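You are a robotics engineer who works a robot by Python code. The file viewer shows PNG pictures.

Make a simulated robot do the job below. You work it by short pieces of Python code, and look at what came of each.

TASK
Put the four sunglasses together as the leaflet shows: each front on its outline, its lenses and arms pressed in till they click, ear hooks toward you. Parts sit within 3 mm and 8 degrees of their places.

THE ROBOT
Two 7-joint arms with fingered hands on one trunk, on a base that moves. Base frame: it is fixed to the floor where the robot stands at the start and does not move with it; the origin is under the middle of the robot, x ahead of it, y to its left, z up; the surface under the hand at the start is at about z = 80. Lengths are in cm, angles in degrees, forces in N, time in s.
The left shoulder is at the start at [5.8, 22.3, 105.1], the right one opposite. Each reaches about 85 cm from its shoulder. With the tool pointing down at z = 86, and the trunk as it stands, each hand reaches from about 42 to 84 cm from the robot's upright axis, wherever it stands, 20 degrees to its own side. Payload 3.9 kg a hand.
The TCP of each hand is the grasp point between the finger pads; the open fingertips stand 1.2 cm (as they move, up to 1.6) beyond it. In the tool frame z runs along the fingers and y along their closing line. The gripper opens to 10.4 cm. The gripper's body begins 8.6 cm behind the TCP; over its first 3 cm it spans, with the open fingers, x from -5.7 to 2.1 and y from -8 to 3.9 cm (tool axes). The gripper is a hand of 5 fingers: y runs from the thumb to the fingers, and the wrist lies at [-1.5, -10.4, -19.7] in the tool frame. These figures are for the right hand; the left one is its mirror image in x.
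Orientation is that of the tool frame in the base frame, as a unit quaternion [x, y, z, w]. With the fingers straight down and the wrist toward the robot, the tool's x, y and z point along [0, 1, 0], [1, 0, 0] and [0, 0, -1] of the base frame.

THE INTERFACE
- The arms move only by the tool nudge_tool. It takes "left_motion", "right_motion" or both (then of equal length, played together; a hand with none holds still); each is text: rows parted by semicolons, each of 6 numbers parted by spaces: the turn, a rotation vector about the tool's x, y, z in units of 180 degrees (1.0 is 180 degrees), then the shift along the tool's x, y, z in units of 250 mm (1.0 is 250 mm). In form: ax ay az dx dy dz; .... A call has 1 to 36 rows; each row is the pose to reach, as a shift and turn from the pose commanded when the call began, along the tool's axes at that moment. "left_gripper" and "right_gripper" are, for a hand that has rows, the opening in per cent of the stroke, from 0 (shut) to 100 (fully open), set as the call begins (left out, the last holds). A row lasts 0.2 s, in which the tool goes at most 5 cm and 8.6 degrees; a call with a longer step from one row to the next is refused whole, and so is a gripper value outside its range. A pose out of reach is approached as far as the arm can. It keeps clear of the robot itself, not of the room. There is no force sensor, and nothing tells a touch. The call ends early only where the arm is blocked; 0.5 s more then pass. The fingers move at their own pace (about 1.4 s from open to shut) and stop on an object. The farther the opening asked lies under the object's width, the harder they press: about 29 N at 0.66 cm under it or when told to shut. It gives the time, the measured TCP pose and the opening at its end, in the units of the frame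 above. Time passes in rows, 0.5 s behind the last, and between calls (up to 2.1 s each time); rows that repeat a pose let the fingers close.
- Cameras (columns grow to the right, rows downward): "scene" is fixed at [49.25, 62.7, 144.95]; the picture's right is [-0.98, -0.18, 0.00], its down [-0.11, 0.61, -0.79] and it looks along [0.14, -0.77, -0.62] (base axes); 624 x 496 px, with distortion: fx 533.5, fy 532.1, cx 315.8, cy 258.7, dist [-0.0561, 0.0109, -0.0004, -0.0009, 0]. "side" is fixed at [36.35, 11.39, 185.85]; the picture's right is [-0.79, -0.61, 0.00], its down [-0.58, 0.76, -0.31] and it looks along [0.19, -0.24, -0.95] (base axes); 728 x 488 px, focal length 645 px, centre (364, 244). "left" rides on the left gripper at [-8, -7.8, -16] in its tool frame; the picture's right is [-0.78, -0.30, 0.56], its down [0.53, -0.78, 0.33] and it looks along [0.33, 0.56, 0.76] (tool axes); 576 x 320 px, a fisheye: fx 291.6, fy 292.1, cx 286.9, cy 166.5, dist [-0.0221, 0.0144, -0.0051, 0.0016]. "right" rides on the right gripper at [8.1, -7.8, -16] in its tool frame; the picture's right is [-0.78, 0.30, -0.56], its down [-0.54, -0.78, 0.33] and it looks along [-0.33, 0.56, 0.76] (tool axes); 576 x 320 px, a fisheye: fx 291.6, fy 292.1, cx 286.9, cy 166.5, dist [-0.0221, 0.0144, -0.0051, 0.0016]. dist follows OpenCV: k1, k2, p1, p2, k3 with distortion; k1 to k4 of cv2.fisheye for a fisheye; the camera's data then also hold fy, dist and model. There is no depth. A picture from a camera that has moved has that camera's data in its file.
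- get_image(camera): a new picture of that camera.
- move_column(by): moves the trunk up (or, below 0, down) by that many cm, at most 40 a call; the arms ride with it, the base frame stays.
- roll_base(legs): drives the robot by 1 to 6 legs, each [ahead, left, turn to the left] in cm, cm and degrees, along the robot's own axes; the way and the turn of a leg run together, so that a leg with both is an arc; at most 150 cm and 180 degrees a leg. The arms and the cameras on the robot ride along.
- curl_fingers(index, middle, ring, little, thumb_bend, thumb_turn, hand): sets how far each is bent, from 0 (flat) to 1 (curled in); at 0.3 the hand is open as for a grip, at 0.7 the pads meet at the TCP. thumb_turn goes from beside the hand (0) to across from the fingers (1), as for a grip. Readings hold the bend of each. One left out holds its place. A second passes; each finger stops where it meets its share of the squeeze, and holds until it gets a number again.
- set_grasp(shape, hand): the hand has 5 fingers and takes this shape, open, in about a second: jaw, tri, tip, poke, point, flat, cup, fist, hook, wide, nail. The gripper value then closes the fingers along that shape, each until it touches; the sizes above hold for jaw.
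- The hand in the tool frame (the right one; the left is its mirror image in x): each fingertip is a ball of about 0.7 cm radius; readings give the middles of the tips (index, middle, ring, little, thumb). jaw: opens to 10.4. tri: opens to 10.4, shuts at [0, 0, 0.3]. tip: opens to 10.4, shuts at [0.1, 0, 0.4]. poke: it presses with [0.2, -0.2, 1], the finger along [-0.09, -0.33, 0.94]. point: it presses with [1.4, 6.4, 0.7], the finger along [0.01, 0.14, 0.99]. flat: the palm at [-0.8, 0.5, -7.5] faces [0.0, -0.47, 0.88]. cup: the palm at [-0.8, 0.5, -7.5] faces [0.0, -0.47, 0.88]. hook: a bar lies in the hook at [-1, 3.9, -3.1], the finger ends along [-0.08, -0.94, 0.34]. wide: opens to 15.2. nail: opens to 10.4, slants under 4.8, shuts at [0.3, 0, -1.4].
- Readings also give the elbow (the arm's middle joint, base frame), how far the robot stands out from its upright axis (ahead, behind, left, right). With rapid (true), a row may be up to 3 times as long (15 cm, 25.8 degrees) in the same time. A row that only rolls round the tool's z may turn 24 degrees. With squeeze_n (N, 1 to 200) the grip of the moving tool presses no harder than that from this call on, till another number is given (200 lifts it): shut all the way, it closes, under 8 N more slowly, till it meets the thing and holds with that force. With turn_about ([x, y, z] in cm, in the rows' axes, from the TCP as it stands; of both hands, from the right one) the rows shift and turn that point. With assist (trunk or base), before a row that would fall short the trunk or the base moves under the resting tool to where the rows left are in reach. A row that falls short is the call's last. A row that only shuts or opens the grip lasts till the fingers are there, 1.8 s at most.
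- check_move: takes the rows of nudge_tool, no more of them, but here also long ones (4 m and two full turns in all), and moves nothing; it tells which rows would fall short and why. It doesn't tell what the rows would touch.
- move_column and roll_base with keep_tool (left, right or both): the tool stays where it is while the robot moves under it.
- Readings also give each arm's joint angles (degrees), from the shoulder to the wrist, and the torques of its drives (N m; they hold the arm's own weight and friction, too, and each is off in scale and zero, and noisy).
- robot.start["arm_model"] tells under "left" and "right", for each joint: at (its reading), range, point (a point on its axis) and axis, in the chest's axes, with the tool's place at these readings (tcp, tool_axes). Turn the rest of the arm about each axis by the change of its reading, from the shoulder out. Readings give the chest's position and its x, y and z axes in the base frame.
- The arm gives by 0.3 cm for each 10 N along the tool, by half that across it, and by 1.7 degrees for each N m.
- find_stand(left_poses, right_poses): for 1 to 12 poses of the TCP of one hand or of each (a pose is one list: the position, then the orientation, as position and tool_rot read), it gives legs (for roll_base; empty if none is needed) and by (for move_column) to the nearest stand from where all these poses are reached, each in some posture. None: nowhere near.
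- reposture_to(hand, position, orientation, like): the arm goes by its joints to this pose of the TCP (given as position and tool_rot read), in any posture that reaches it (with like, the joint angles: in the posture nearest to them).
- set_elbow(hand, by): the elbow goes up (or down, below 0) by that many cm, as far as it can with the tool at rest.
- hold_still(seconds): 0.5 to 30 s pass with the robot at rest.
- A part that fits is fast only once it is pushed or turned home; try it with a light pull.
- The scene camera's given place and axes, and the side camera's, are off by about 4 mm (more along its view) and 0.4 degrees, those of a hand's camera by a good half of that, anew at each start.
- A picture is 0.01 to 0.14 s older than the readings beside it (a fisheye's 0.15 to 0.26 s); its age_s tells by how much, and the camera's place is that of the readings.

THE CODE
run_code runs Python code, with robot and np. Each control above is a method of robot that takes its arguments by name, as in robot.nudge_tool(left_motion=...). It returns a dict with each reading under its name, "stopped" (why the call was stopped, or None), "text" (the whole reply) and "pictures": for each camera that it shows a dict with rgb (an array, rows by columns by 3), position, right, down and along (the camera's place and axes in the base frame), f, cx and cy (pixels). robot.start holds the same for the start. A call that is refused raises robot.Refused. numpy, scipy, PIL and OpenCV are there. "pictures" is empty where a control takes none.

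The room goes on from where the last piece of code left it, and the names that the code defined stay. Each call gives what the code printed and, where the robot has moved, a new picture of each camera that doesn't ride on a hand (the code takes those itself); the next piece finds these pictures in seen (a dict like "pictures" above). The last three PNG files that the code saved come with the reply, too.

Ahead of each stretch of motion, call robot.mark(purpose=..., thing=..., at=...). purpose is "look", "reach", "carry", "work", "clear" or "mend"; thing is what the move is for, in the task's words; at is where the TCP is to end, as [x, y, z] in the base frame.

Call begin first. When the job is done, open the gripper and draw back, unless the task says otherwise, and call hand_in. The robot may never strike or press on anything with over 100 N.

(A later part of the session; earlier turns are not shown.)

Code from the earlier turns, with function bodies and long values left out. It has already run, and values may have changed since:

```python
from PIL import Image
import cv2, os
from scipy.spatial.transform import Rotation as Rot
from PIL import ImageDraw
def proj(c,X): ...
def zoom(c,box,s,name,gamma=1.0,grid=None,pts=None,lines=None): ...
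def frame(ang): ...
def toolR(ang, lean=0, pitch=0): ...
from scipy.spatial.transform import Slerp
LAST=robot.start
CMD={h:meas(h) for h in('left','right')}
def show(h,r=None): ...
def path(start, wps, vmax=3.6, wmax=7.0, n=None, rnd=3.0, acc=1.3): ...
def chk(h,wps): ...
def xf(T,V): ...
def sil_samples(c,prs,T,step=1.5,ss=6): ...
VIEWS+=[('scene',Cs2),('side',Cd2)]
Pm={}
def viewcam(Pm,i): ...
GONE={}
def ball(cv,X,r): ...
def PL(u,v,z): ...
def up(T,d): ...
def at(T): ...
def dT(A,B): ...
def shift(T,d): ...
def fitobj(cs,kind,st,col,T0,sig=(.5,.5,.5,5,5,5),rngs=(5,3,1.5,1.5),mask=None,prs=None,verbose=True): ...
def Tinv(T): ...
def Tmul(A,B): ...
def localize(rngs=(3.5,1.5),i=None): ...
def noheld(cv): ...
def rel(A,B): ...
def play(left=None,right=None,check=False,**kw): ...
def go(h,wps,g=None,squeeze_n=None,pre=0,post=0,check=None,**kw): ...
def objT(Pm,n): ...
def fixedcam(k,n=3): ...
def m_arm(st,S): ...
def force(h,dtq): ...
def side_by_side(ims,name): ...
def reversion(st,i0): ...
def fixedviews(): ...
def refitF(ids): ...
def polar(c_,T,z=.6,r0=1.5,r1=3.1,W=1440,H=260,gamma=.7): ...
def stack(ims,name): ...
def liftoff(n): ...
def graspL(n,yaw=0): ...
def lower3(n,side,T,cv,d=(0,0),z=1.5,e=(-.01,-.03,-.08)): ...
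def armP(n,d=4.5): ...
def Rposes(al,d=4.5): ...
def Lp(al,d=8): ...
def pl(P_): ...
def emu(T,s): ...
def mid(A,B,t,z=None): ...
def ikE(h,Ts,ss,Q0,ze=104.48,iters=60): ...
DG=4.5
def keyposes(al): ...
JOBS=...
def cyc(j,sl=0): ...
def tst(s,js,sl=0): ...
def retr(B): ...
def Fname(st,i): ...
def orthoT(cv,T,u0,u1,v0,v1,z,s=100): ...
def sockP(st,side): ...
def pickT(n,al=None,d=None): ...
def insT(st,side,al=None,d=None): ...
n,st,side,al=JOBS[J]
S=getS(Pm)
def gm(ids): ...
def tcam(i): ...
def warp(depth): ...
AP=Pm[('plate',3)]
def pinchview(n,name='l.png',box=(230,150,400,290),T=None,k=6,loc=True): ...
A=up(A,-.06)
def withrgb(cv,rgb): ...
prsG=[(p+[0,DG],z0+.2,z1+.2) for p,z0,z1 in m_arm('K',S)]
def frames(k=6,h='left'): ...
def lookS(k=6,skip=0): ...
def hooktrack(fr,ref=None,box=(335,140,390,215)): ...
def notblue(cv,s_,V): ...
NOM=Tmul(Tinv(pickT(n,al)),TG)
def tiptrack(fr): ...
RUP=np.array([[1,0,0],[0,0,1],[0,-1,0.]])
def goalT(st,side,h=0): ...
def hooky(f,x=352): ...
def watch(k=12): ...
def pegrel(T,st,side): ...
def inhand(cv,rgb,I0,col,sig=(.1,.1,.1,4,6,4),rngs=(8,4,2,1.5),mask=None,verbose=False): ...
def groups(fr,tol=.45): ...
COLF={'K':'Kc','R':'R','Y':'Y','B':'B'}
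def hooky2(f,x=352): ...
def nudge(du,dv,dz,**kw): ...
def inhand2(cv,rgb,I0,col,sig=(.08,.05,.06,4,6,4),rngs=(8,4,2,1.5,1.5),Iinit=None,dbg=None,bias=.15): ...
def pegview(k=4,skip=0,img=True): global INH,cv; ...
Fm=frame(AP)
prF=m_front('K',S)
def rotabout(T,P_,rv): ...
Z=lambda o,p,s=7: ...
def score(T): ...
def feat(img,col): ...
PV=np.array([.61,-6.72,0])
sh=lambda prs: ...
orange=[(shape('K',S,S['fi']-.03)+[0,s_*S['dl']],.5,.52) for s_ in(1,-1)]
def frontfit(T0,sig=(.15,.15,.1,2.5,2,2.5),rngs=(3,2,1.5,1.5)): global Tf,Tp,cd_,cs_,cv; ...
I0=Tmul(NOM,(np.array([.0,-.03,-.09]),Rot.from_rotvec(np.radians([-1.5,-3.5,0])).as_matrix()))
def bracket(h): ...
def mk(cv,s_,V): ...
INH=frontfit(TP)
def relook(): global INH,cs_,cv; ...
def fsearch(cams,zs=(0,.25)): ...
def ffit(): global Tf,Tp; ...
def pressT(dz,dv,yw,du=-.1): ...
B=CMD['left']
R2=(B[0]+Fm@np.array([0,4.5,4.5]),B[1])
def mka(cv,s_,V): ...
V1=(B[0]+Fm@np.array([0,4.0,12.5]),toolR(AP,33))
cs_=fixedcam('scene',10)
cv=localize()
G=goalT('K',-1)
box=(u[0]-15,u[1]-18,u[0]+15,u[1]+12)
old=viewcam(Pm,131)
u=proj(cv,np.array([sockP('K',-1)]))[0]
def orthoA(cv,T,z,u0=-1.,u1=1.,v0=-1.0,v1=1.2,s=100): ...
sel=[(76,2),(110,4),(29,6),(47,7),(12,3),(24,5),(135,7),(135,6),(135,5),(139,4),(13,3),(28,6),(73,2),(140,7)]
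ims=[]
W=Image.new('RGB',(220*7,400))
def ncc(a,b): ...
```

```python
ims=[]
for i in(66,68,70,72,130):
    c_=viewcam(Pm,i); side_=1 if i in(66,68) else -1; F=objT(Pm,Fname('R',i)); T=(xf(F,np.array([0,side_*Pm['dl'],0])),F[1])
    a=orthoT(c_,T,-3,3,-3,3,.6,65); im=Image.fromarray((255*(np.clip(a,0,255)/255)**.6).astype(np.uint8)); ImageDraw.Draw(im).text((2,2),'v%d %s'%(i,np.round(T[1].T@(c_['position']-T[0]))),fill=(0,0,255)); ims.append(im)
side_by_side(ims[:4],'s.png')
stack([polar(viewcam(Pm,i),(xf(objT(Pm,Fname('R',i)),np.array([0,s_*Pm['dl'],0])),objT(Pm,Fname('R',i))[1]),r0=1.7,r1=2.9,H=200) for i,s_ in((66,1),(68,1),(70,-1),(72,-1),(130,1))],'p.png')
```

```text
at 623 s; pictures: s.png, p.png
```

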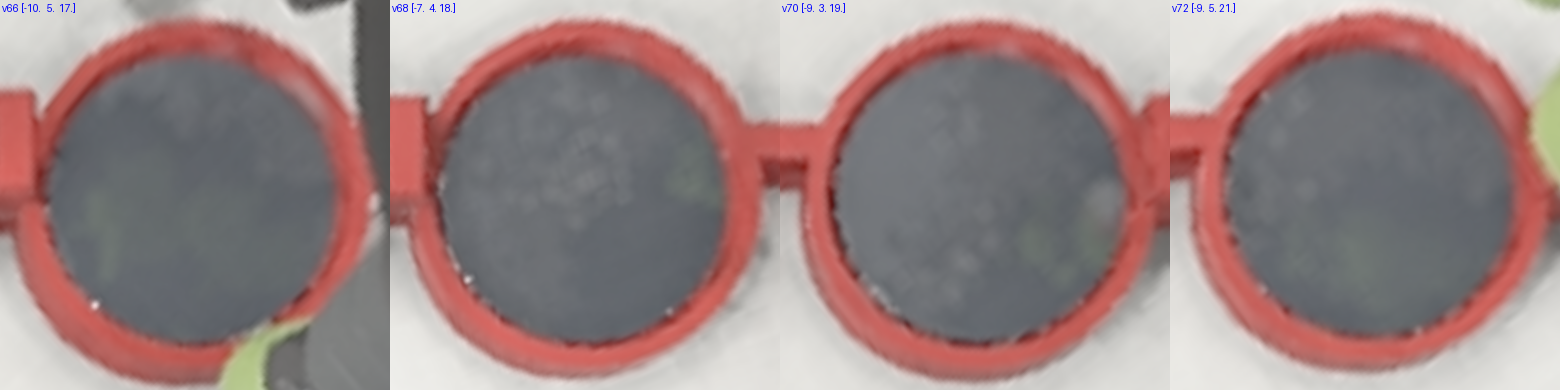

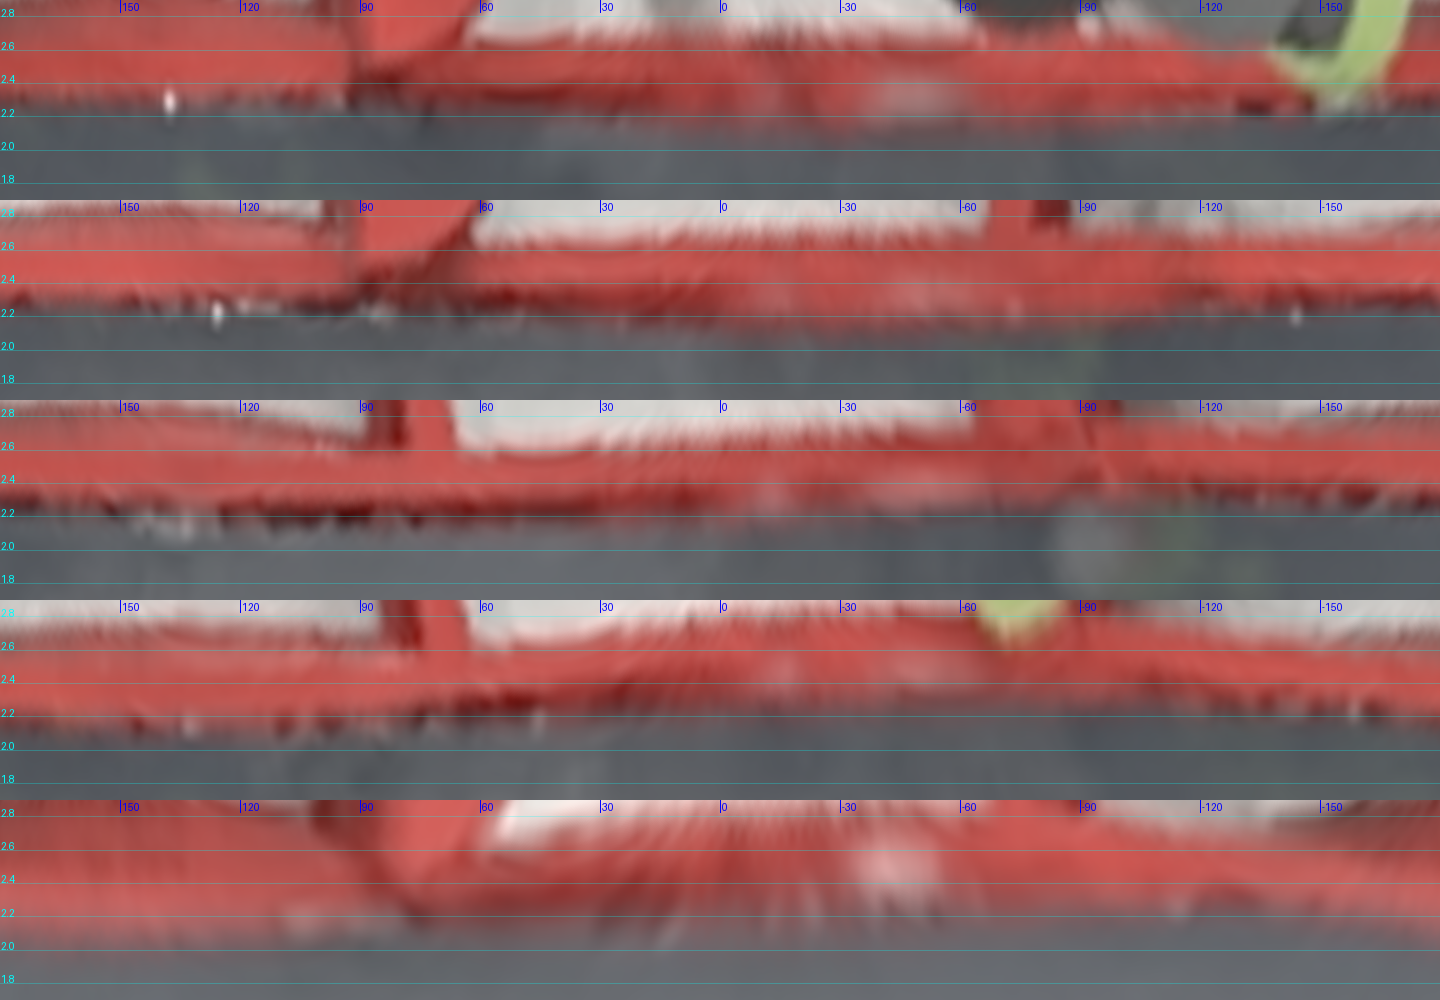

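```python
FK0=objT(Pm,'FK'); TP=(xf(FK0,PV),FK0[1]); G=goalT('K',-1); Ga=up(G,.27)
Rt=toolR(AP,50); PM=np.array([-.1,.03,.33]); CB=(Ga[0]+[0,0,.1]-Rt@PM+np.array([-.03,.12,.15]),Rt)
robot.mark(purpose='reach',thing='black arm',at=at(CB))
go('left',[shift(CB,Fm@np.array([0,3.2,3.0])),shift(CB,Fm@np.array([0,1.5,.8])),CB],vmax=2.0,acc=.5,rnd=1.2,post=4)
c,fr=lookS(4,1); c['held']=[(prsG,Tmul(Tinv(c['pose']),Ga))]; cv=localize(); tp=xf(cv['pose'],c['tips'])
print('tips',np.round((tp[[0,4]]-Ga[0])@Fm,2).tolist(),'pinch',np.round((xf(cv['pose'],PM)-Ga[0])@Fm,2))
zoom(cv,(230,135,390,290),7,'l.png',.6,pts=sil_samples(cv,prsG,Ga,step=3)['p'],lines=[proj(cv,Ga[0]+np.array([[-2.5,0,0],[2.5,0,0]])@Fm.T),ball(cv,tp[0],.68),ball(cv,tp[4],.78)])
```

```text
left t 627.1 pos [ 57.11 -15.02  87.74] meas-cmd [-0.01 -0.08 -0.19] [ 0.33  0.02 -0.18] w 2.58 q [122.0, 112.0, -114.5, 115.3, 107.1, -35.1, 32.3]
n 819 mad 0.349 step 0.002
view 155 [ 0.02  0.01 -0.05 -0.03  0.05 -0.01] true-cmd [ 0.08  0.   -0.21  0.32  0.03 -0.16]
tips [[1.88, 0.09, -0.1], [-2.09, 0.28, -0.02]] pinch [-0.02  0.13  0.03]
at 630 s; pictures: scene, side, l.png
```

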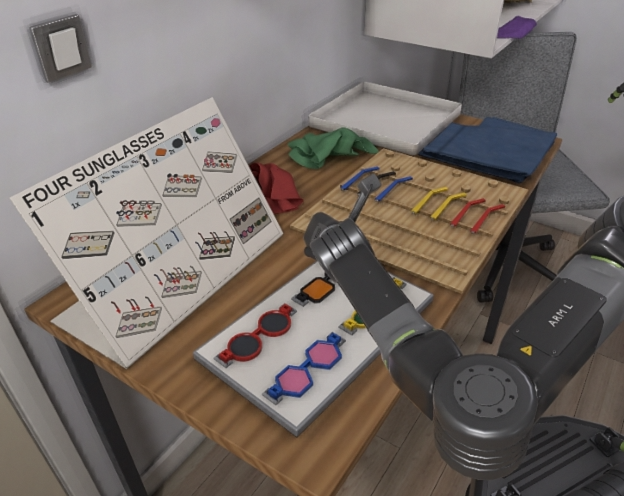

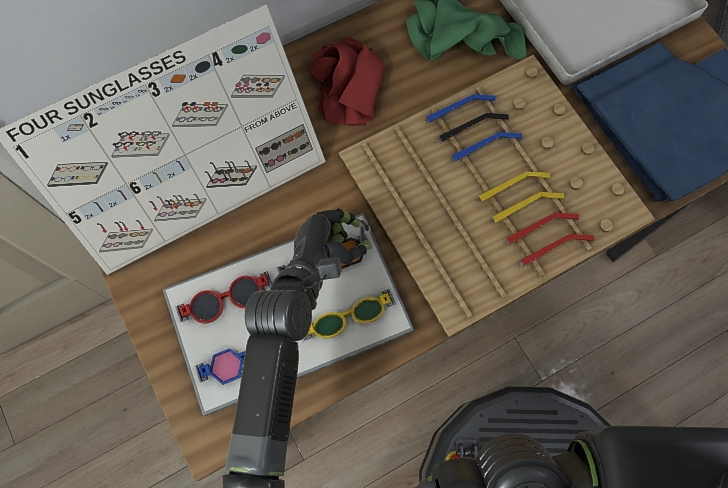

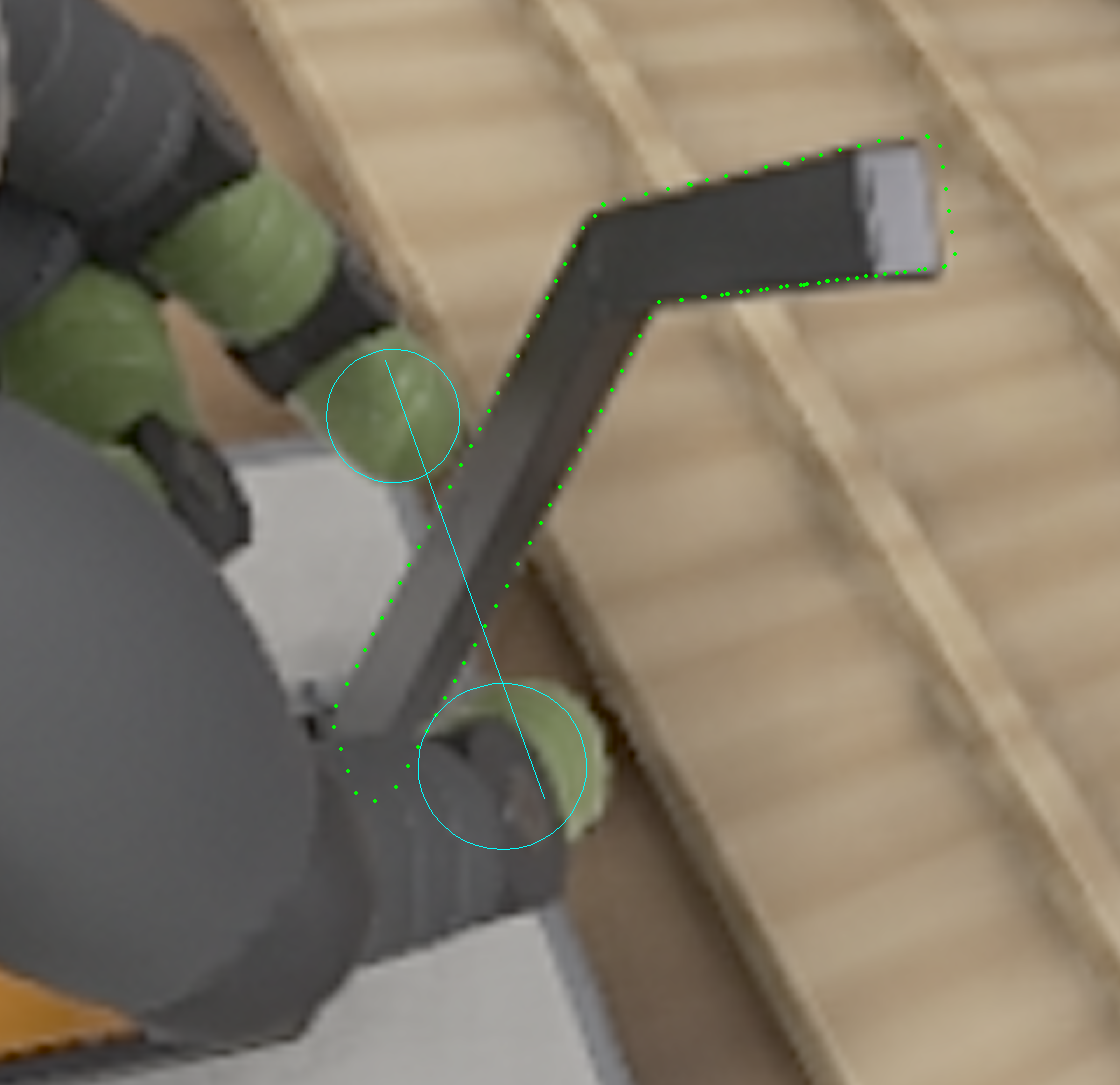

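```python
prsS=[(p,z0+.2,z1+.2) for p,z0,z1 in m_arm('K',S)]
def armh(cv,st,side,col=None,verbose=True,h0=.2):
    T0=(sockP(st,side),objT(Pm,'F'+st)[1]@RUP); T=fitobj(noheld(cv),'arm',st,col or COLF[st],up(T0,h0),sig=(.04,.4,.04,2,3,2),rngs=(8,5,3,1.5,1.5),prs=prsS,mask=lambda c_,s_,V:V[s_['a'],1]>-4.9,verbose=False)
    r=rel(T,T0)
    if verbose: print('shoulder above block',-r[1],'rest',r[[0,2,3,4,5]])
    return T
armh(cv,'K',-1); tq0=np.array(LAST['left_joint torques']); AX=Ga[0]
robot.mark(purpose='work',thing='black arm',at=at(up(CB,-.5)))
def pressT(dz,dv,yw,du=0): return shift(rotabout(CB,AX,[0,0,yw]),Fm@np.array([du,dv,-dz]))
play(left=[CB]*2,lg=0,squeeze_n=29)
r=play(left=[pressT(*x) for x in((.15,.03,.5),(.45,.08,1.8),(.8,.13,3.3),(1.15,.17,4.8),(1.5,.21,6),(1.85,.24,7),(2.15,.27,7.6),(2.35,.28,8))]); show('left')
c,fr=lookS(3); c['held']=[(prsG,Tmul(Tinv(c['pose']),Ga))]; cv=localize(); T=armh(cv,'K',-1); print('F',force('left',np.array(LAST['left_joint torques'])-tq0),[round(hooky2(x),1) for x in fr])
zoom(cv,(170,125,390,320),6,'l.png',.6,pts=np.r_[sil_samples(cv,prsS,T,step=3)['p'],sil_samples(cv,prF,FK0,step=3)['p']])
```

```text
shoulder above block 0.38 rest [-0.05 -0.   -0.67  1.59 -0.3 ]
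left t 635.1 pos [ 57.2  -15.01  87.11] meas-cmd [-0.01 -0.33  1.53] [-1.34 -0.85 -0.17] w 0.32 q [116.3, 113.6, -113.8, 120.2, 92.0, -25.8, 49.2]
n 818 mad 0.328 step 0.002
view 156 [ 0.06  0.08 -0.1   0.03  0.02 -0.02] true-cmd [ 0.02 -0.24  1.43 -1.3  -0.9  -0.18]
shoulder above block 0.26 rest [-0.06 -0.07  1.37  1.37  0.2 ]
F [ 1.3 -1.9 28. ] [154.9, 154.8, 154.8]
at 637 s; pictures: scene, side, l.png
```

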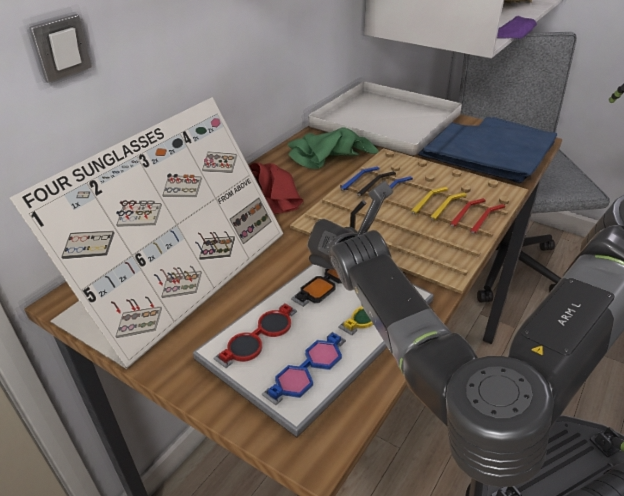

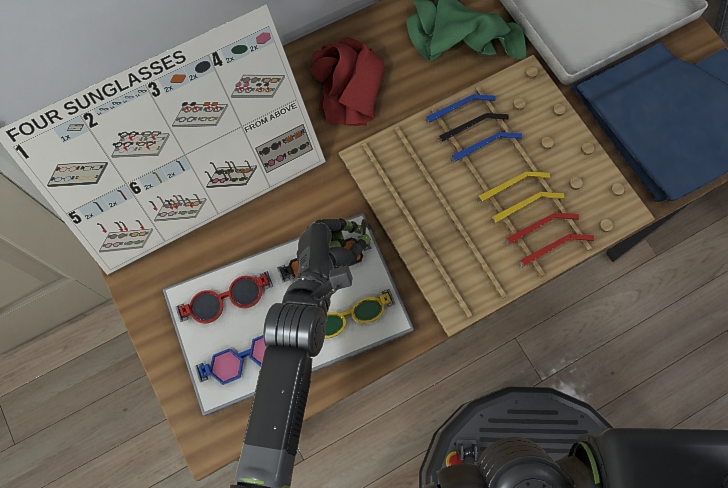

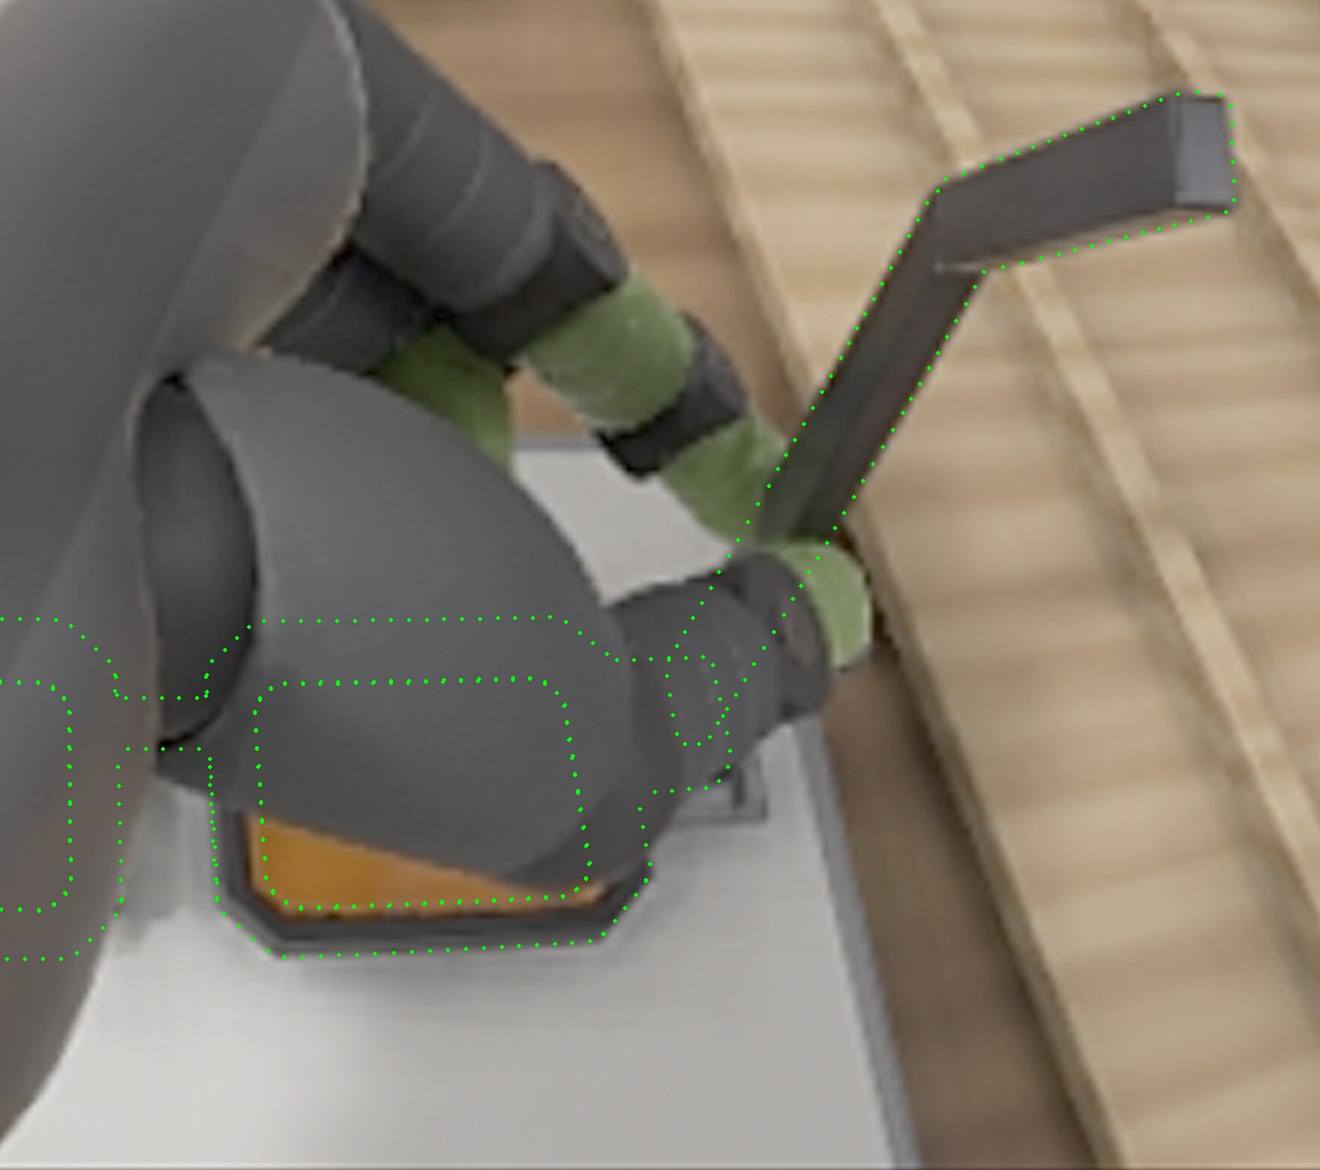

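```python
cs_=fixedcam('scene',2); cd_=fixedcam('side',2)
def mk(cv,s_,V):
    p=s_['p']
    if cv['name']=='scene': return p[:,0]>330+(p[:,1]-265)*.6
    if cv['name']=='side': return p[:,0]>294
    return (p[:,1]<261+(p[:,0]-210)*.2)|((p[:,0]<196)&(p[:,0]<192-(p[:,1]-278)*.42))
Tp=fitobj([cs_,cd_,noheld(cv)],'front','K','oR',TP,sig=(.1,.1,.1,2,.5,2),rngs=(3,2,1.5,1.5),prs=sh(orange),mask=mk); Tf=Tmul(Tp,(-PV,np.eye(3)))
print('right end',rel(Tp,TP),'left end',np.round(FK0[1].T@(xf(Tf,np.array([.6,7,0]))-FK0[0]),2))
side_by_side([zoom(cs_,(280,190,380,315),7,None,.7,pts=np.r_[sil_samples(cs_,prF,FK0,step=2)['p'],sil_samples(cs_,prsG,Ga,step=2)['p']]),zoom(cd_,(265,235,325,295),11,None,.7,pts=sil_samples(cd_,prF,FK0,step=2)['p'])],'f.png')
```

```text
fit [ 0.01 -0.06 -0.1   1.67  0.82  0.44] sd [0.03 0.02 0.05 0.34 0.4  0.28] n 216 mad 0.25
right end [ 0.01 -0.06 -0.1   1.67  0.82  0.44] left end [0.51 6.94 0.3 ]
at 641 s; pictures: f.png
```

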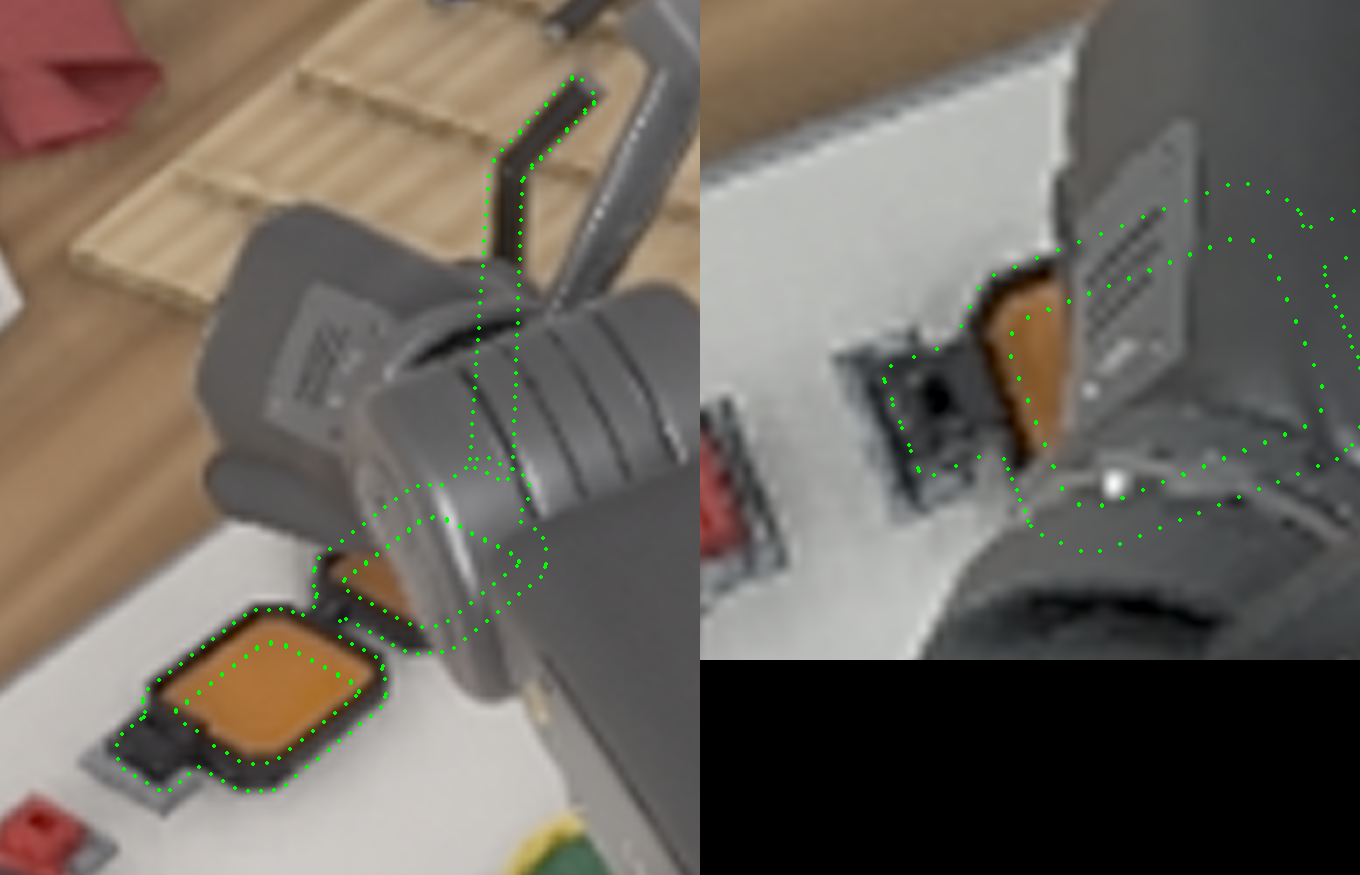

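```python
r=play(left=[pressT(*x) for x in((2.25,.38,7.8),(1.95,.38,7.2),(1.55,.34,6),(1.15,.28,4.4),(.85,.22,3),(.7,.18,2.2))]); show('left')
robot.mark(purpose='clear',thing='black arm',at=at(shift(CMD['left'],Fm@np.array([0,2.2,1.5]))))
play(left=[CMD['left']]*2+[pressT(.55,.18,2.2)],lg=24)
c,fr=lookS(4,1); c['held']=[(prsG,Tmul(Tinv(c['pose']),Ga))]; cv=localize(); T=armh(cv,'K',-1)
zoom(cv,(170,125,390,320),6,'l.png',.6,pts=np.r_[sil_samples(cv,prsS,T,step=3)['p'],sil_samples(cv,prF,FK0,step=3)['p']])
```

```text
left t 644.3 pos [ 57.22 -14.9   87.55] meas-cmd [ 0.02 -0.12  0.32] [-0.3  -0.21 -0.26] w 0.27 q [119.2, 112.5, -113.7, 116.7, 104.5, -31.6, 35.3]
n 821 mad 0.348 step 0.002
view 157 [ 0.02 -0.07 -0.18  0.05 -0.02  0.03] true-cmd [ 0.07 -0.07 -0.07  0.02 -0.03 -0.22]
shoulder above block 0.26 rest [-0.05 -0.06 -0.16  1.37  0.13]
at 650 s; pictures: scene, side, l.png
```

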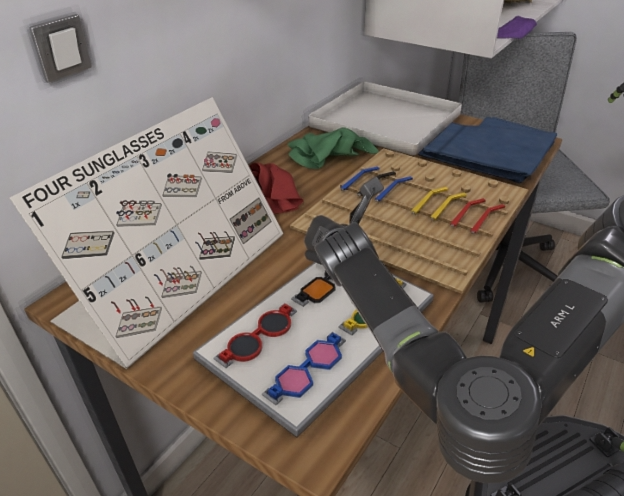

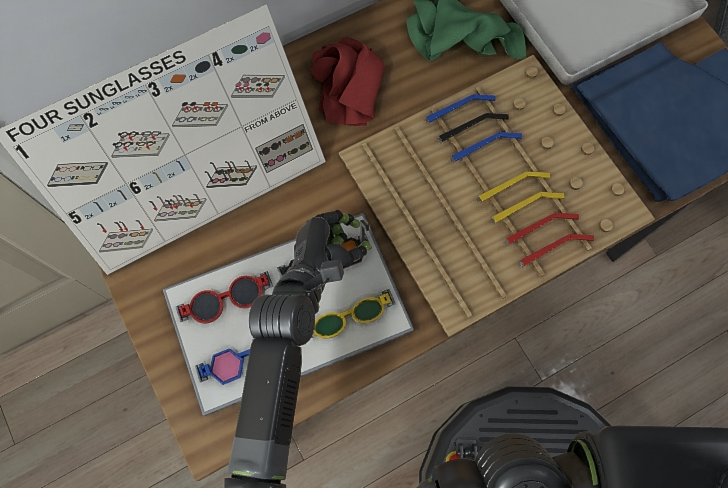

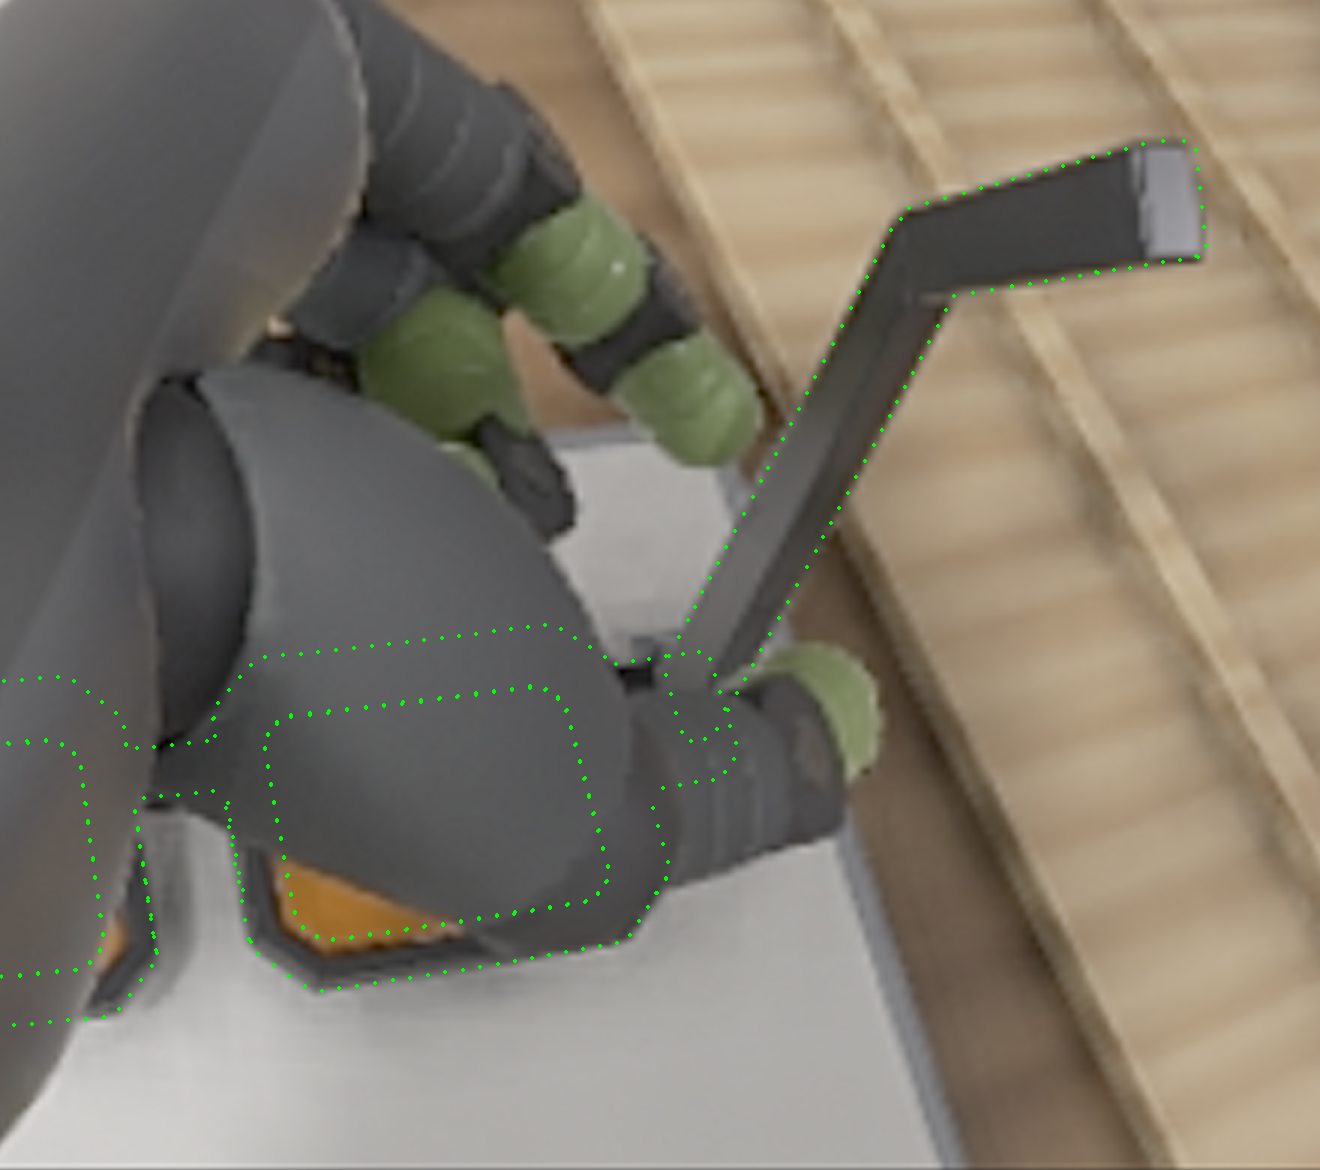

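```python
go('left',[shift(CMD['left'],Fm@np.array([0,2.2,1.4])),R2],vmax=1.8,acc=.6,rnd=1.0,post=2)
reversion('K',len(VIEWS)); c,fr=lookS(5,1); cv=localize(); cs_=fixedcam('scene',4); cd_=fixedcam('side',4); refitF([len(VIEWS)-1]); cv=viewcam(Pm,len(VIEWS)-1)
G2=goalT('K',-1); print(rel(G2,G))
for cams in([noheld(cv),cs_,cd_],[noheld(cv),cs_],[cs_,cd_]):
  for col in('K','Kc'):
    T=fitobj(cams,'arm','K',col,G,sig=(.15,.4,.15,.5,1,.5),rngs=(3,2,1.5,1.5),prs=prsG,mask=mka,verbose=False); print(col,rel(T,G))
for i in(153,len(VIEWS)-1): armh(viewcam(Pm,i),'K',-1)
side_by_side([zoom(viewcam(Pm,i),(290,180,410,290),6.5,None,.5,pts=sil_samples(viewcam(Pm,i),prsG,Ga,step=3)['p']) for i in(153,len(VIEWS)-1)],'l.png')
```

```text
left t 653.5 pos [ 59.51 -11.09  92.23] meas-cmd [ 0.01 -0.24  0.05] [-0.14 -0.25 -0.1 ] w 2.74 q [126.4, 115.8, -109.2, 108.5, 119.7, -45.8, 22.9]
n 739 mad 0.296 step 0.001
view 158 [ 0.02  0.07 -0.13  0.07  0.05 -0.04] true-cmd [ 0.06 -0.22 -0.09 -0.08 -0.25 -0.1 ]
fronts {'R': [-0.12, 0.06, 0.1], 'K': [-0.08, -0.07, 0.06], 'B': [-0.13, 0.06, 0.1], 'Y': [-0.04, -0.01, -0.02]}
[-0.01  0.   -0.06  0.   -0.02  0.  ]
K [-0.09 -0.26 -0.03 -0.49  1.05  0.14]
Kc [-0.09 -0.25 -0.03 -0.57  0.84  0.18]
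K [-0.13 -0.35  0.05 -0.59  1.47  0.11]
Kc [-0.14 -0.34  0.05 -0.56  1.51  0.17]
K [-0.07 -0.35 -0.04 -0.52  0.21  0.12]
Kc [-0.08 -0.3  -0.02 -0.48  0.15  0.33]
shoulder above block 0.2 rest [-0.01 -0.01 -0.31  1.27  0.1 ]
shoulder above block 0.17 rest [-0.03 -0.02 -0.03  2.07  0.07]
at 662 s; pictures: scene, side, l.png
```

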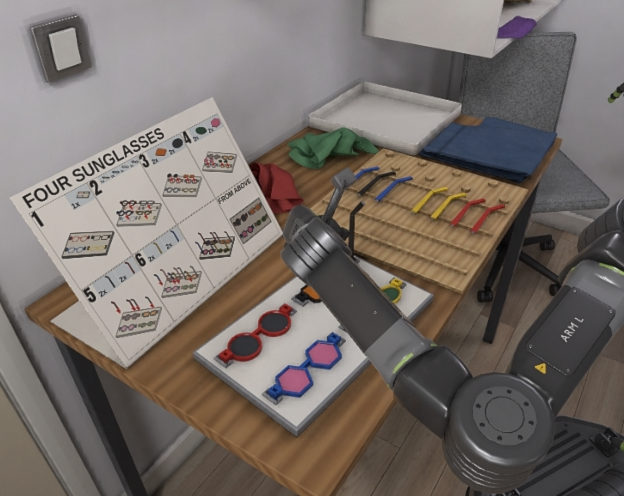

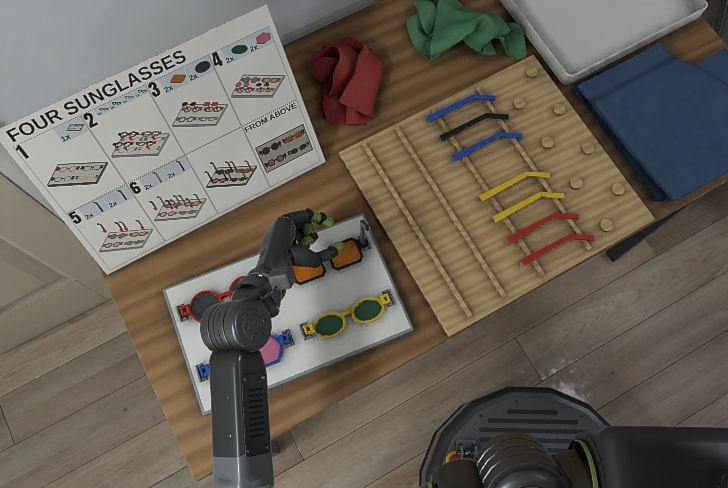

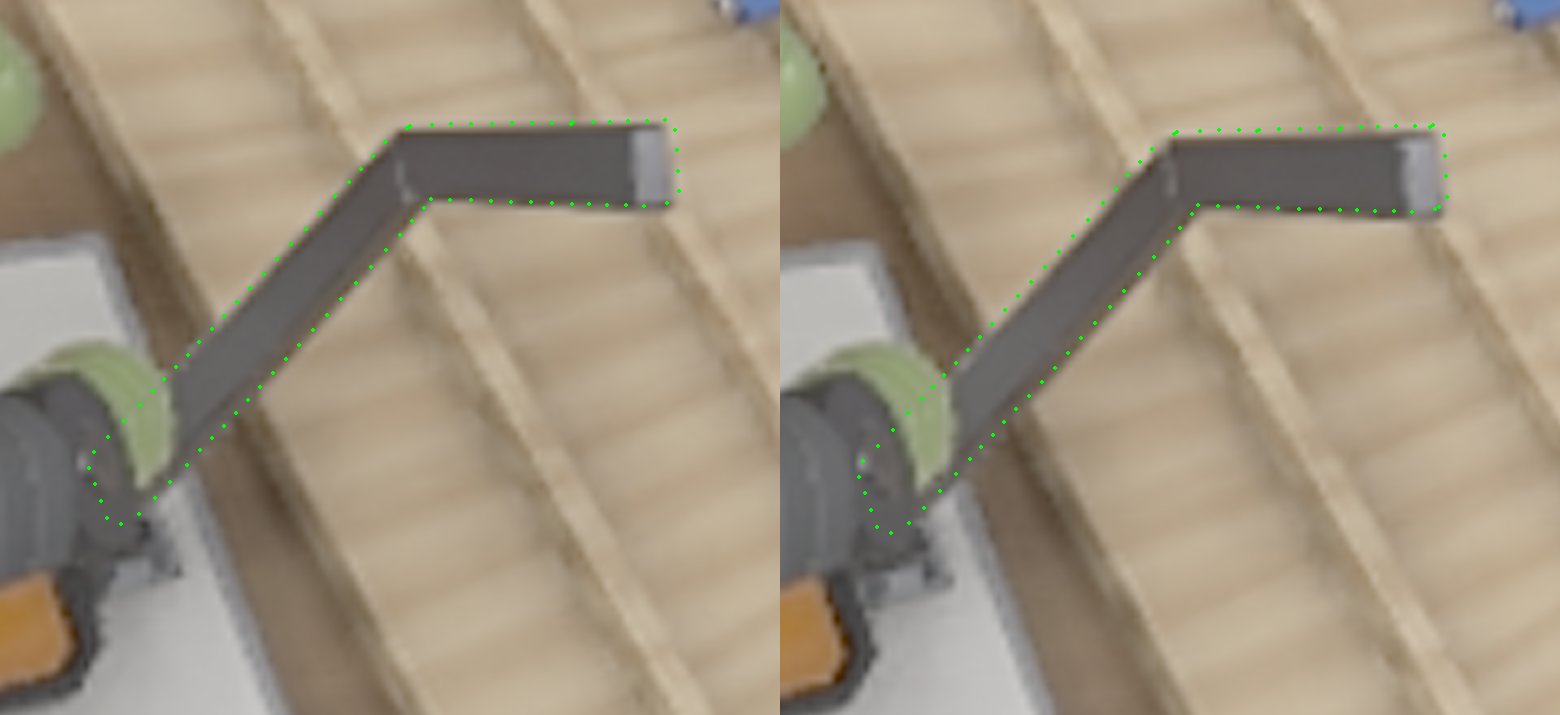

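```python
STAND=[('K',-1)]; HG=.27
ARMPTS=np.array([[0,-t,0] for t in np.arange(-.6,9.6,.7)]+[[-.551*t,-9.54-.835*t,0] for t in np.arange(0,4.1,.8)])
HANDS=np.array([[0,2,.35,.8],[0,-2,.3,.9],[0,3.2,-1.8,1],[0,4,-4.5,1.2],[0,-3.2,-2,1.1],[0,-4.3,-4.5,1.7],[0,-4.5,-7.5,2.4],[.9,.8,-4,1.3],[2.6,.6,-4.8,1.3],[3.8,.4,-5.4,1.3],[1.5,2.8,-5,1.3],[3.5,2.3,-5.8,1.3],[-.3,2,-8,2.2],[3.4,1.5,-8.5,2.4],[0,-2,-10.5,2.6],[3.2,-2,-10.5,2.6],[1.5,-6,-13.5,4],[1.5,-10.4,-19.7,6],[-8,-7.8,-16,2.8],[-5,-8,-16,1.5]])
def clearance(poses,held=None,skip=()):
    O=[xf((sockP(*s)+[0,0,HG],objT(Pm,'F'+s[0])[1]@RUP),ARMPTS) for s in STAND if s not in skip]
    if not O: return None
    O=np.concatenate(O); H=HANDS if held is None else np.r_[HANDS,np.c_[xf(held,ARMPTS+[0,DG,0]),np.full(len(ARMPTS),.55)]]
    d=[(np.linalg.norm(xf(T,H[:,:3])[:,None]-O,axis=2)-H[:,3:]-.5).min() for T in poses]; return round(float(min(d)),1),int(np.argmin(d))
def PLr(T): return np.round(Fm.T@(T[0]-PL(0,0,0)),1)
def toarm(J,dry=False,zt=100.5):
    global n,st,side,al,A
    n,st,side,al=JOBS[J]; A=up(pickT(n,al),-.03); C=CMD['left']; u0,v0,_=PLr(C); u1,v1,_=PLr(A)
    sl=Slerp([0,1],Rot.from_matrix([C[1],A[1]])); Rr=lambda t:sl(t).as_matrix(); ve=-23; f=(v0-ve)/(v0-v1)
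    w=[(PL(u0,v0-.5,zt),Rr(.13)),(PL(u0+(u1-u0)*f*.8,ve,zt),Rr(.13+.75*f)),up(A,5),A]
    p=path(C,w,vmax=3.6,wmax=7,rnd=2.5,acc=.9); print(len(p),'rows, clearance',clearance(p))
    if dry: print(chk('left',p)); return
    assert clearance(p)[0]>1.5
    robot.mark(purpose='reach',thing=CN2[st]+' arm',at=at(A)); play(left=p+[p[-1]]*min(4,36-len(p)),lg=24,check=True); show('left'); print('elbow',LAST['left_elbow'])
CN2={'K':'black','R':'red','Y':'yellow','B':'blue'}
toarm(1)
cv=pinchview(n,k=4)
```

```text
20 rows, clearance (3.3, 5)
left t 668.6 pos [ 55.77 -43.84  82.44] meas-cmd [-0.14  0.05  0.16] [ 0.18 -0.06  0.1 ] w 2.74 q [102.7, 11.7, -111.6, 58.1, 53.6, -98.4, 65.1]
elbow [42.46, -20.04, 105.66]
n 447 mad 0.21 step 0.004
view 159 [ 0.1   0.11  0.03 -0.05  0.01 -0.04] true-cmd [ 0.01  0.17  0.1   0.17 -0.05 -0.03]
tips in arm frame [[2.02, -4.25, 0.02], [-2.11, -4.35, -0.09]]
at 671 s; pictures: scene, side, l.png
```

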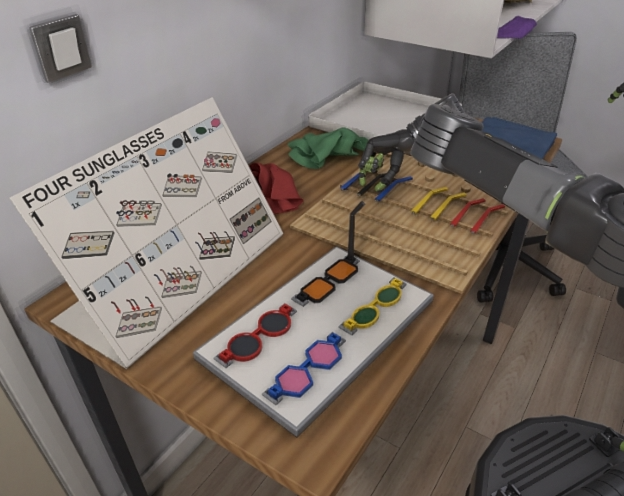

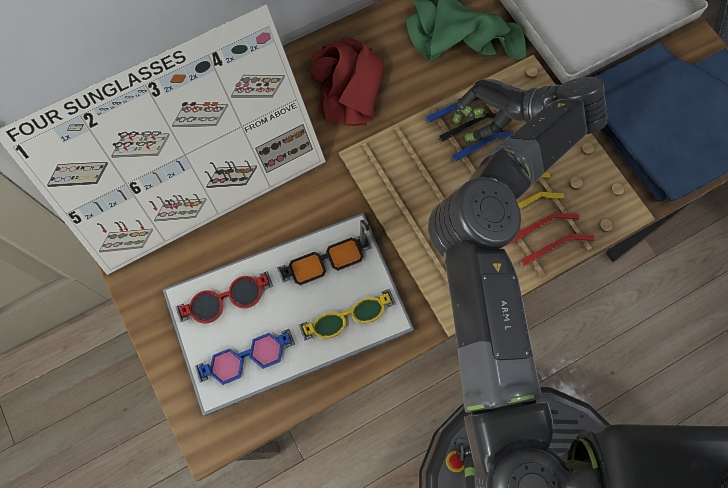

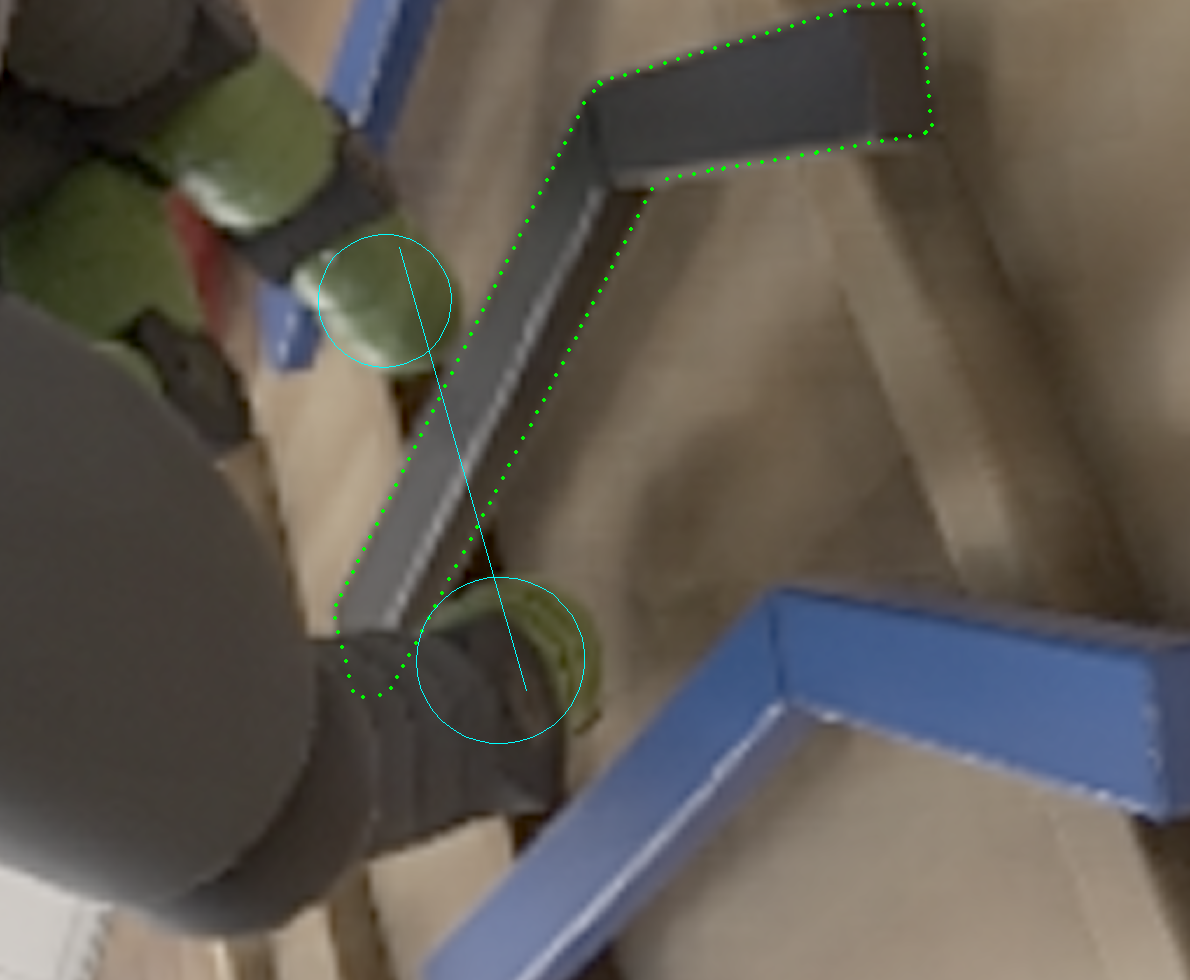

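```python
def fronts():
    ids=fixedviews()
    for i in ids:
        c_=viewcam(Pm,i); VIEWS[i][1]['polys']=[]
        for s in STAND:
            uv=proj(c_,xf((sockP(*s),objT(Pm,'F'+s[0])[1]@RUP),ARMPTS)); P_=np.concatenate([uv+d for d in([5,5],[5,-5],[-5,5],[-5,-5])]).astype(np.float32)
            VIEWS[i][1]['polys'].append(cv2.convexHull(P_)[:,0])
    refitF(ids); return ids
cvp=cv; ids=fronts()
def grip(dz):
    global A,NOM,I0,INH,cv
    A=up(A,dz); play(left=[A]*3,lg=0,squeeze_n=10); GONE[n]=len(VIEWS)
    c,fr=lookS(3,1); TG=(xf(objT(Pm,n),np.array([0,-DG,-.2])),objT(Pm,n)[1]); c['held']=[(prsG,Tmul(Tinv(c['pose']),TG))]; cv=localize()
    NOM=Tmul(Tinv(cv['pose']),TG); I0=Tmul(NOM,(np.array([0,-.04,.02]),Rot.from_rotvec(np.radians([-1,-3.5,0])).as_matrix())); INH=I0
    print('w',LAST['left_gripper_width'],'tips',np.round((c['tips'][[0,4]]-NOM[0])@NOM[1],2).tolist())
    q=sil_samples(cv,prsG,TG,step=3)['p']; side_by_side([zoom(f,(250,130,390,260),5,None,.6,pts=q) for f in(fr[0],fr[-1])],'l.png')
grip(-.12)
```

```text
fronts {'R': [0.02, -0.04, -0.19], 'K': [-0.08, -0.02, 0.06], 'B': [0.02, -0.03, -0.09], 'Y': [-0.02, -0.02, -0.27]}
n 314 mad 0.227 step 0.008
view 162 [ 0.09  0.08  0.08 -0.03  0.05  0.  ] true-cmd [-0.04  0.12  0.12  0.15 -0.02  0.01]
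w 0.54 tips [[0.91, 0.16, -0.06], [-1.3, 0.1, 0.01]]
at 681 s; pictures: scene, side, l.png
```

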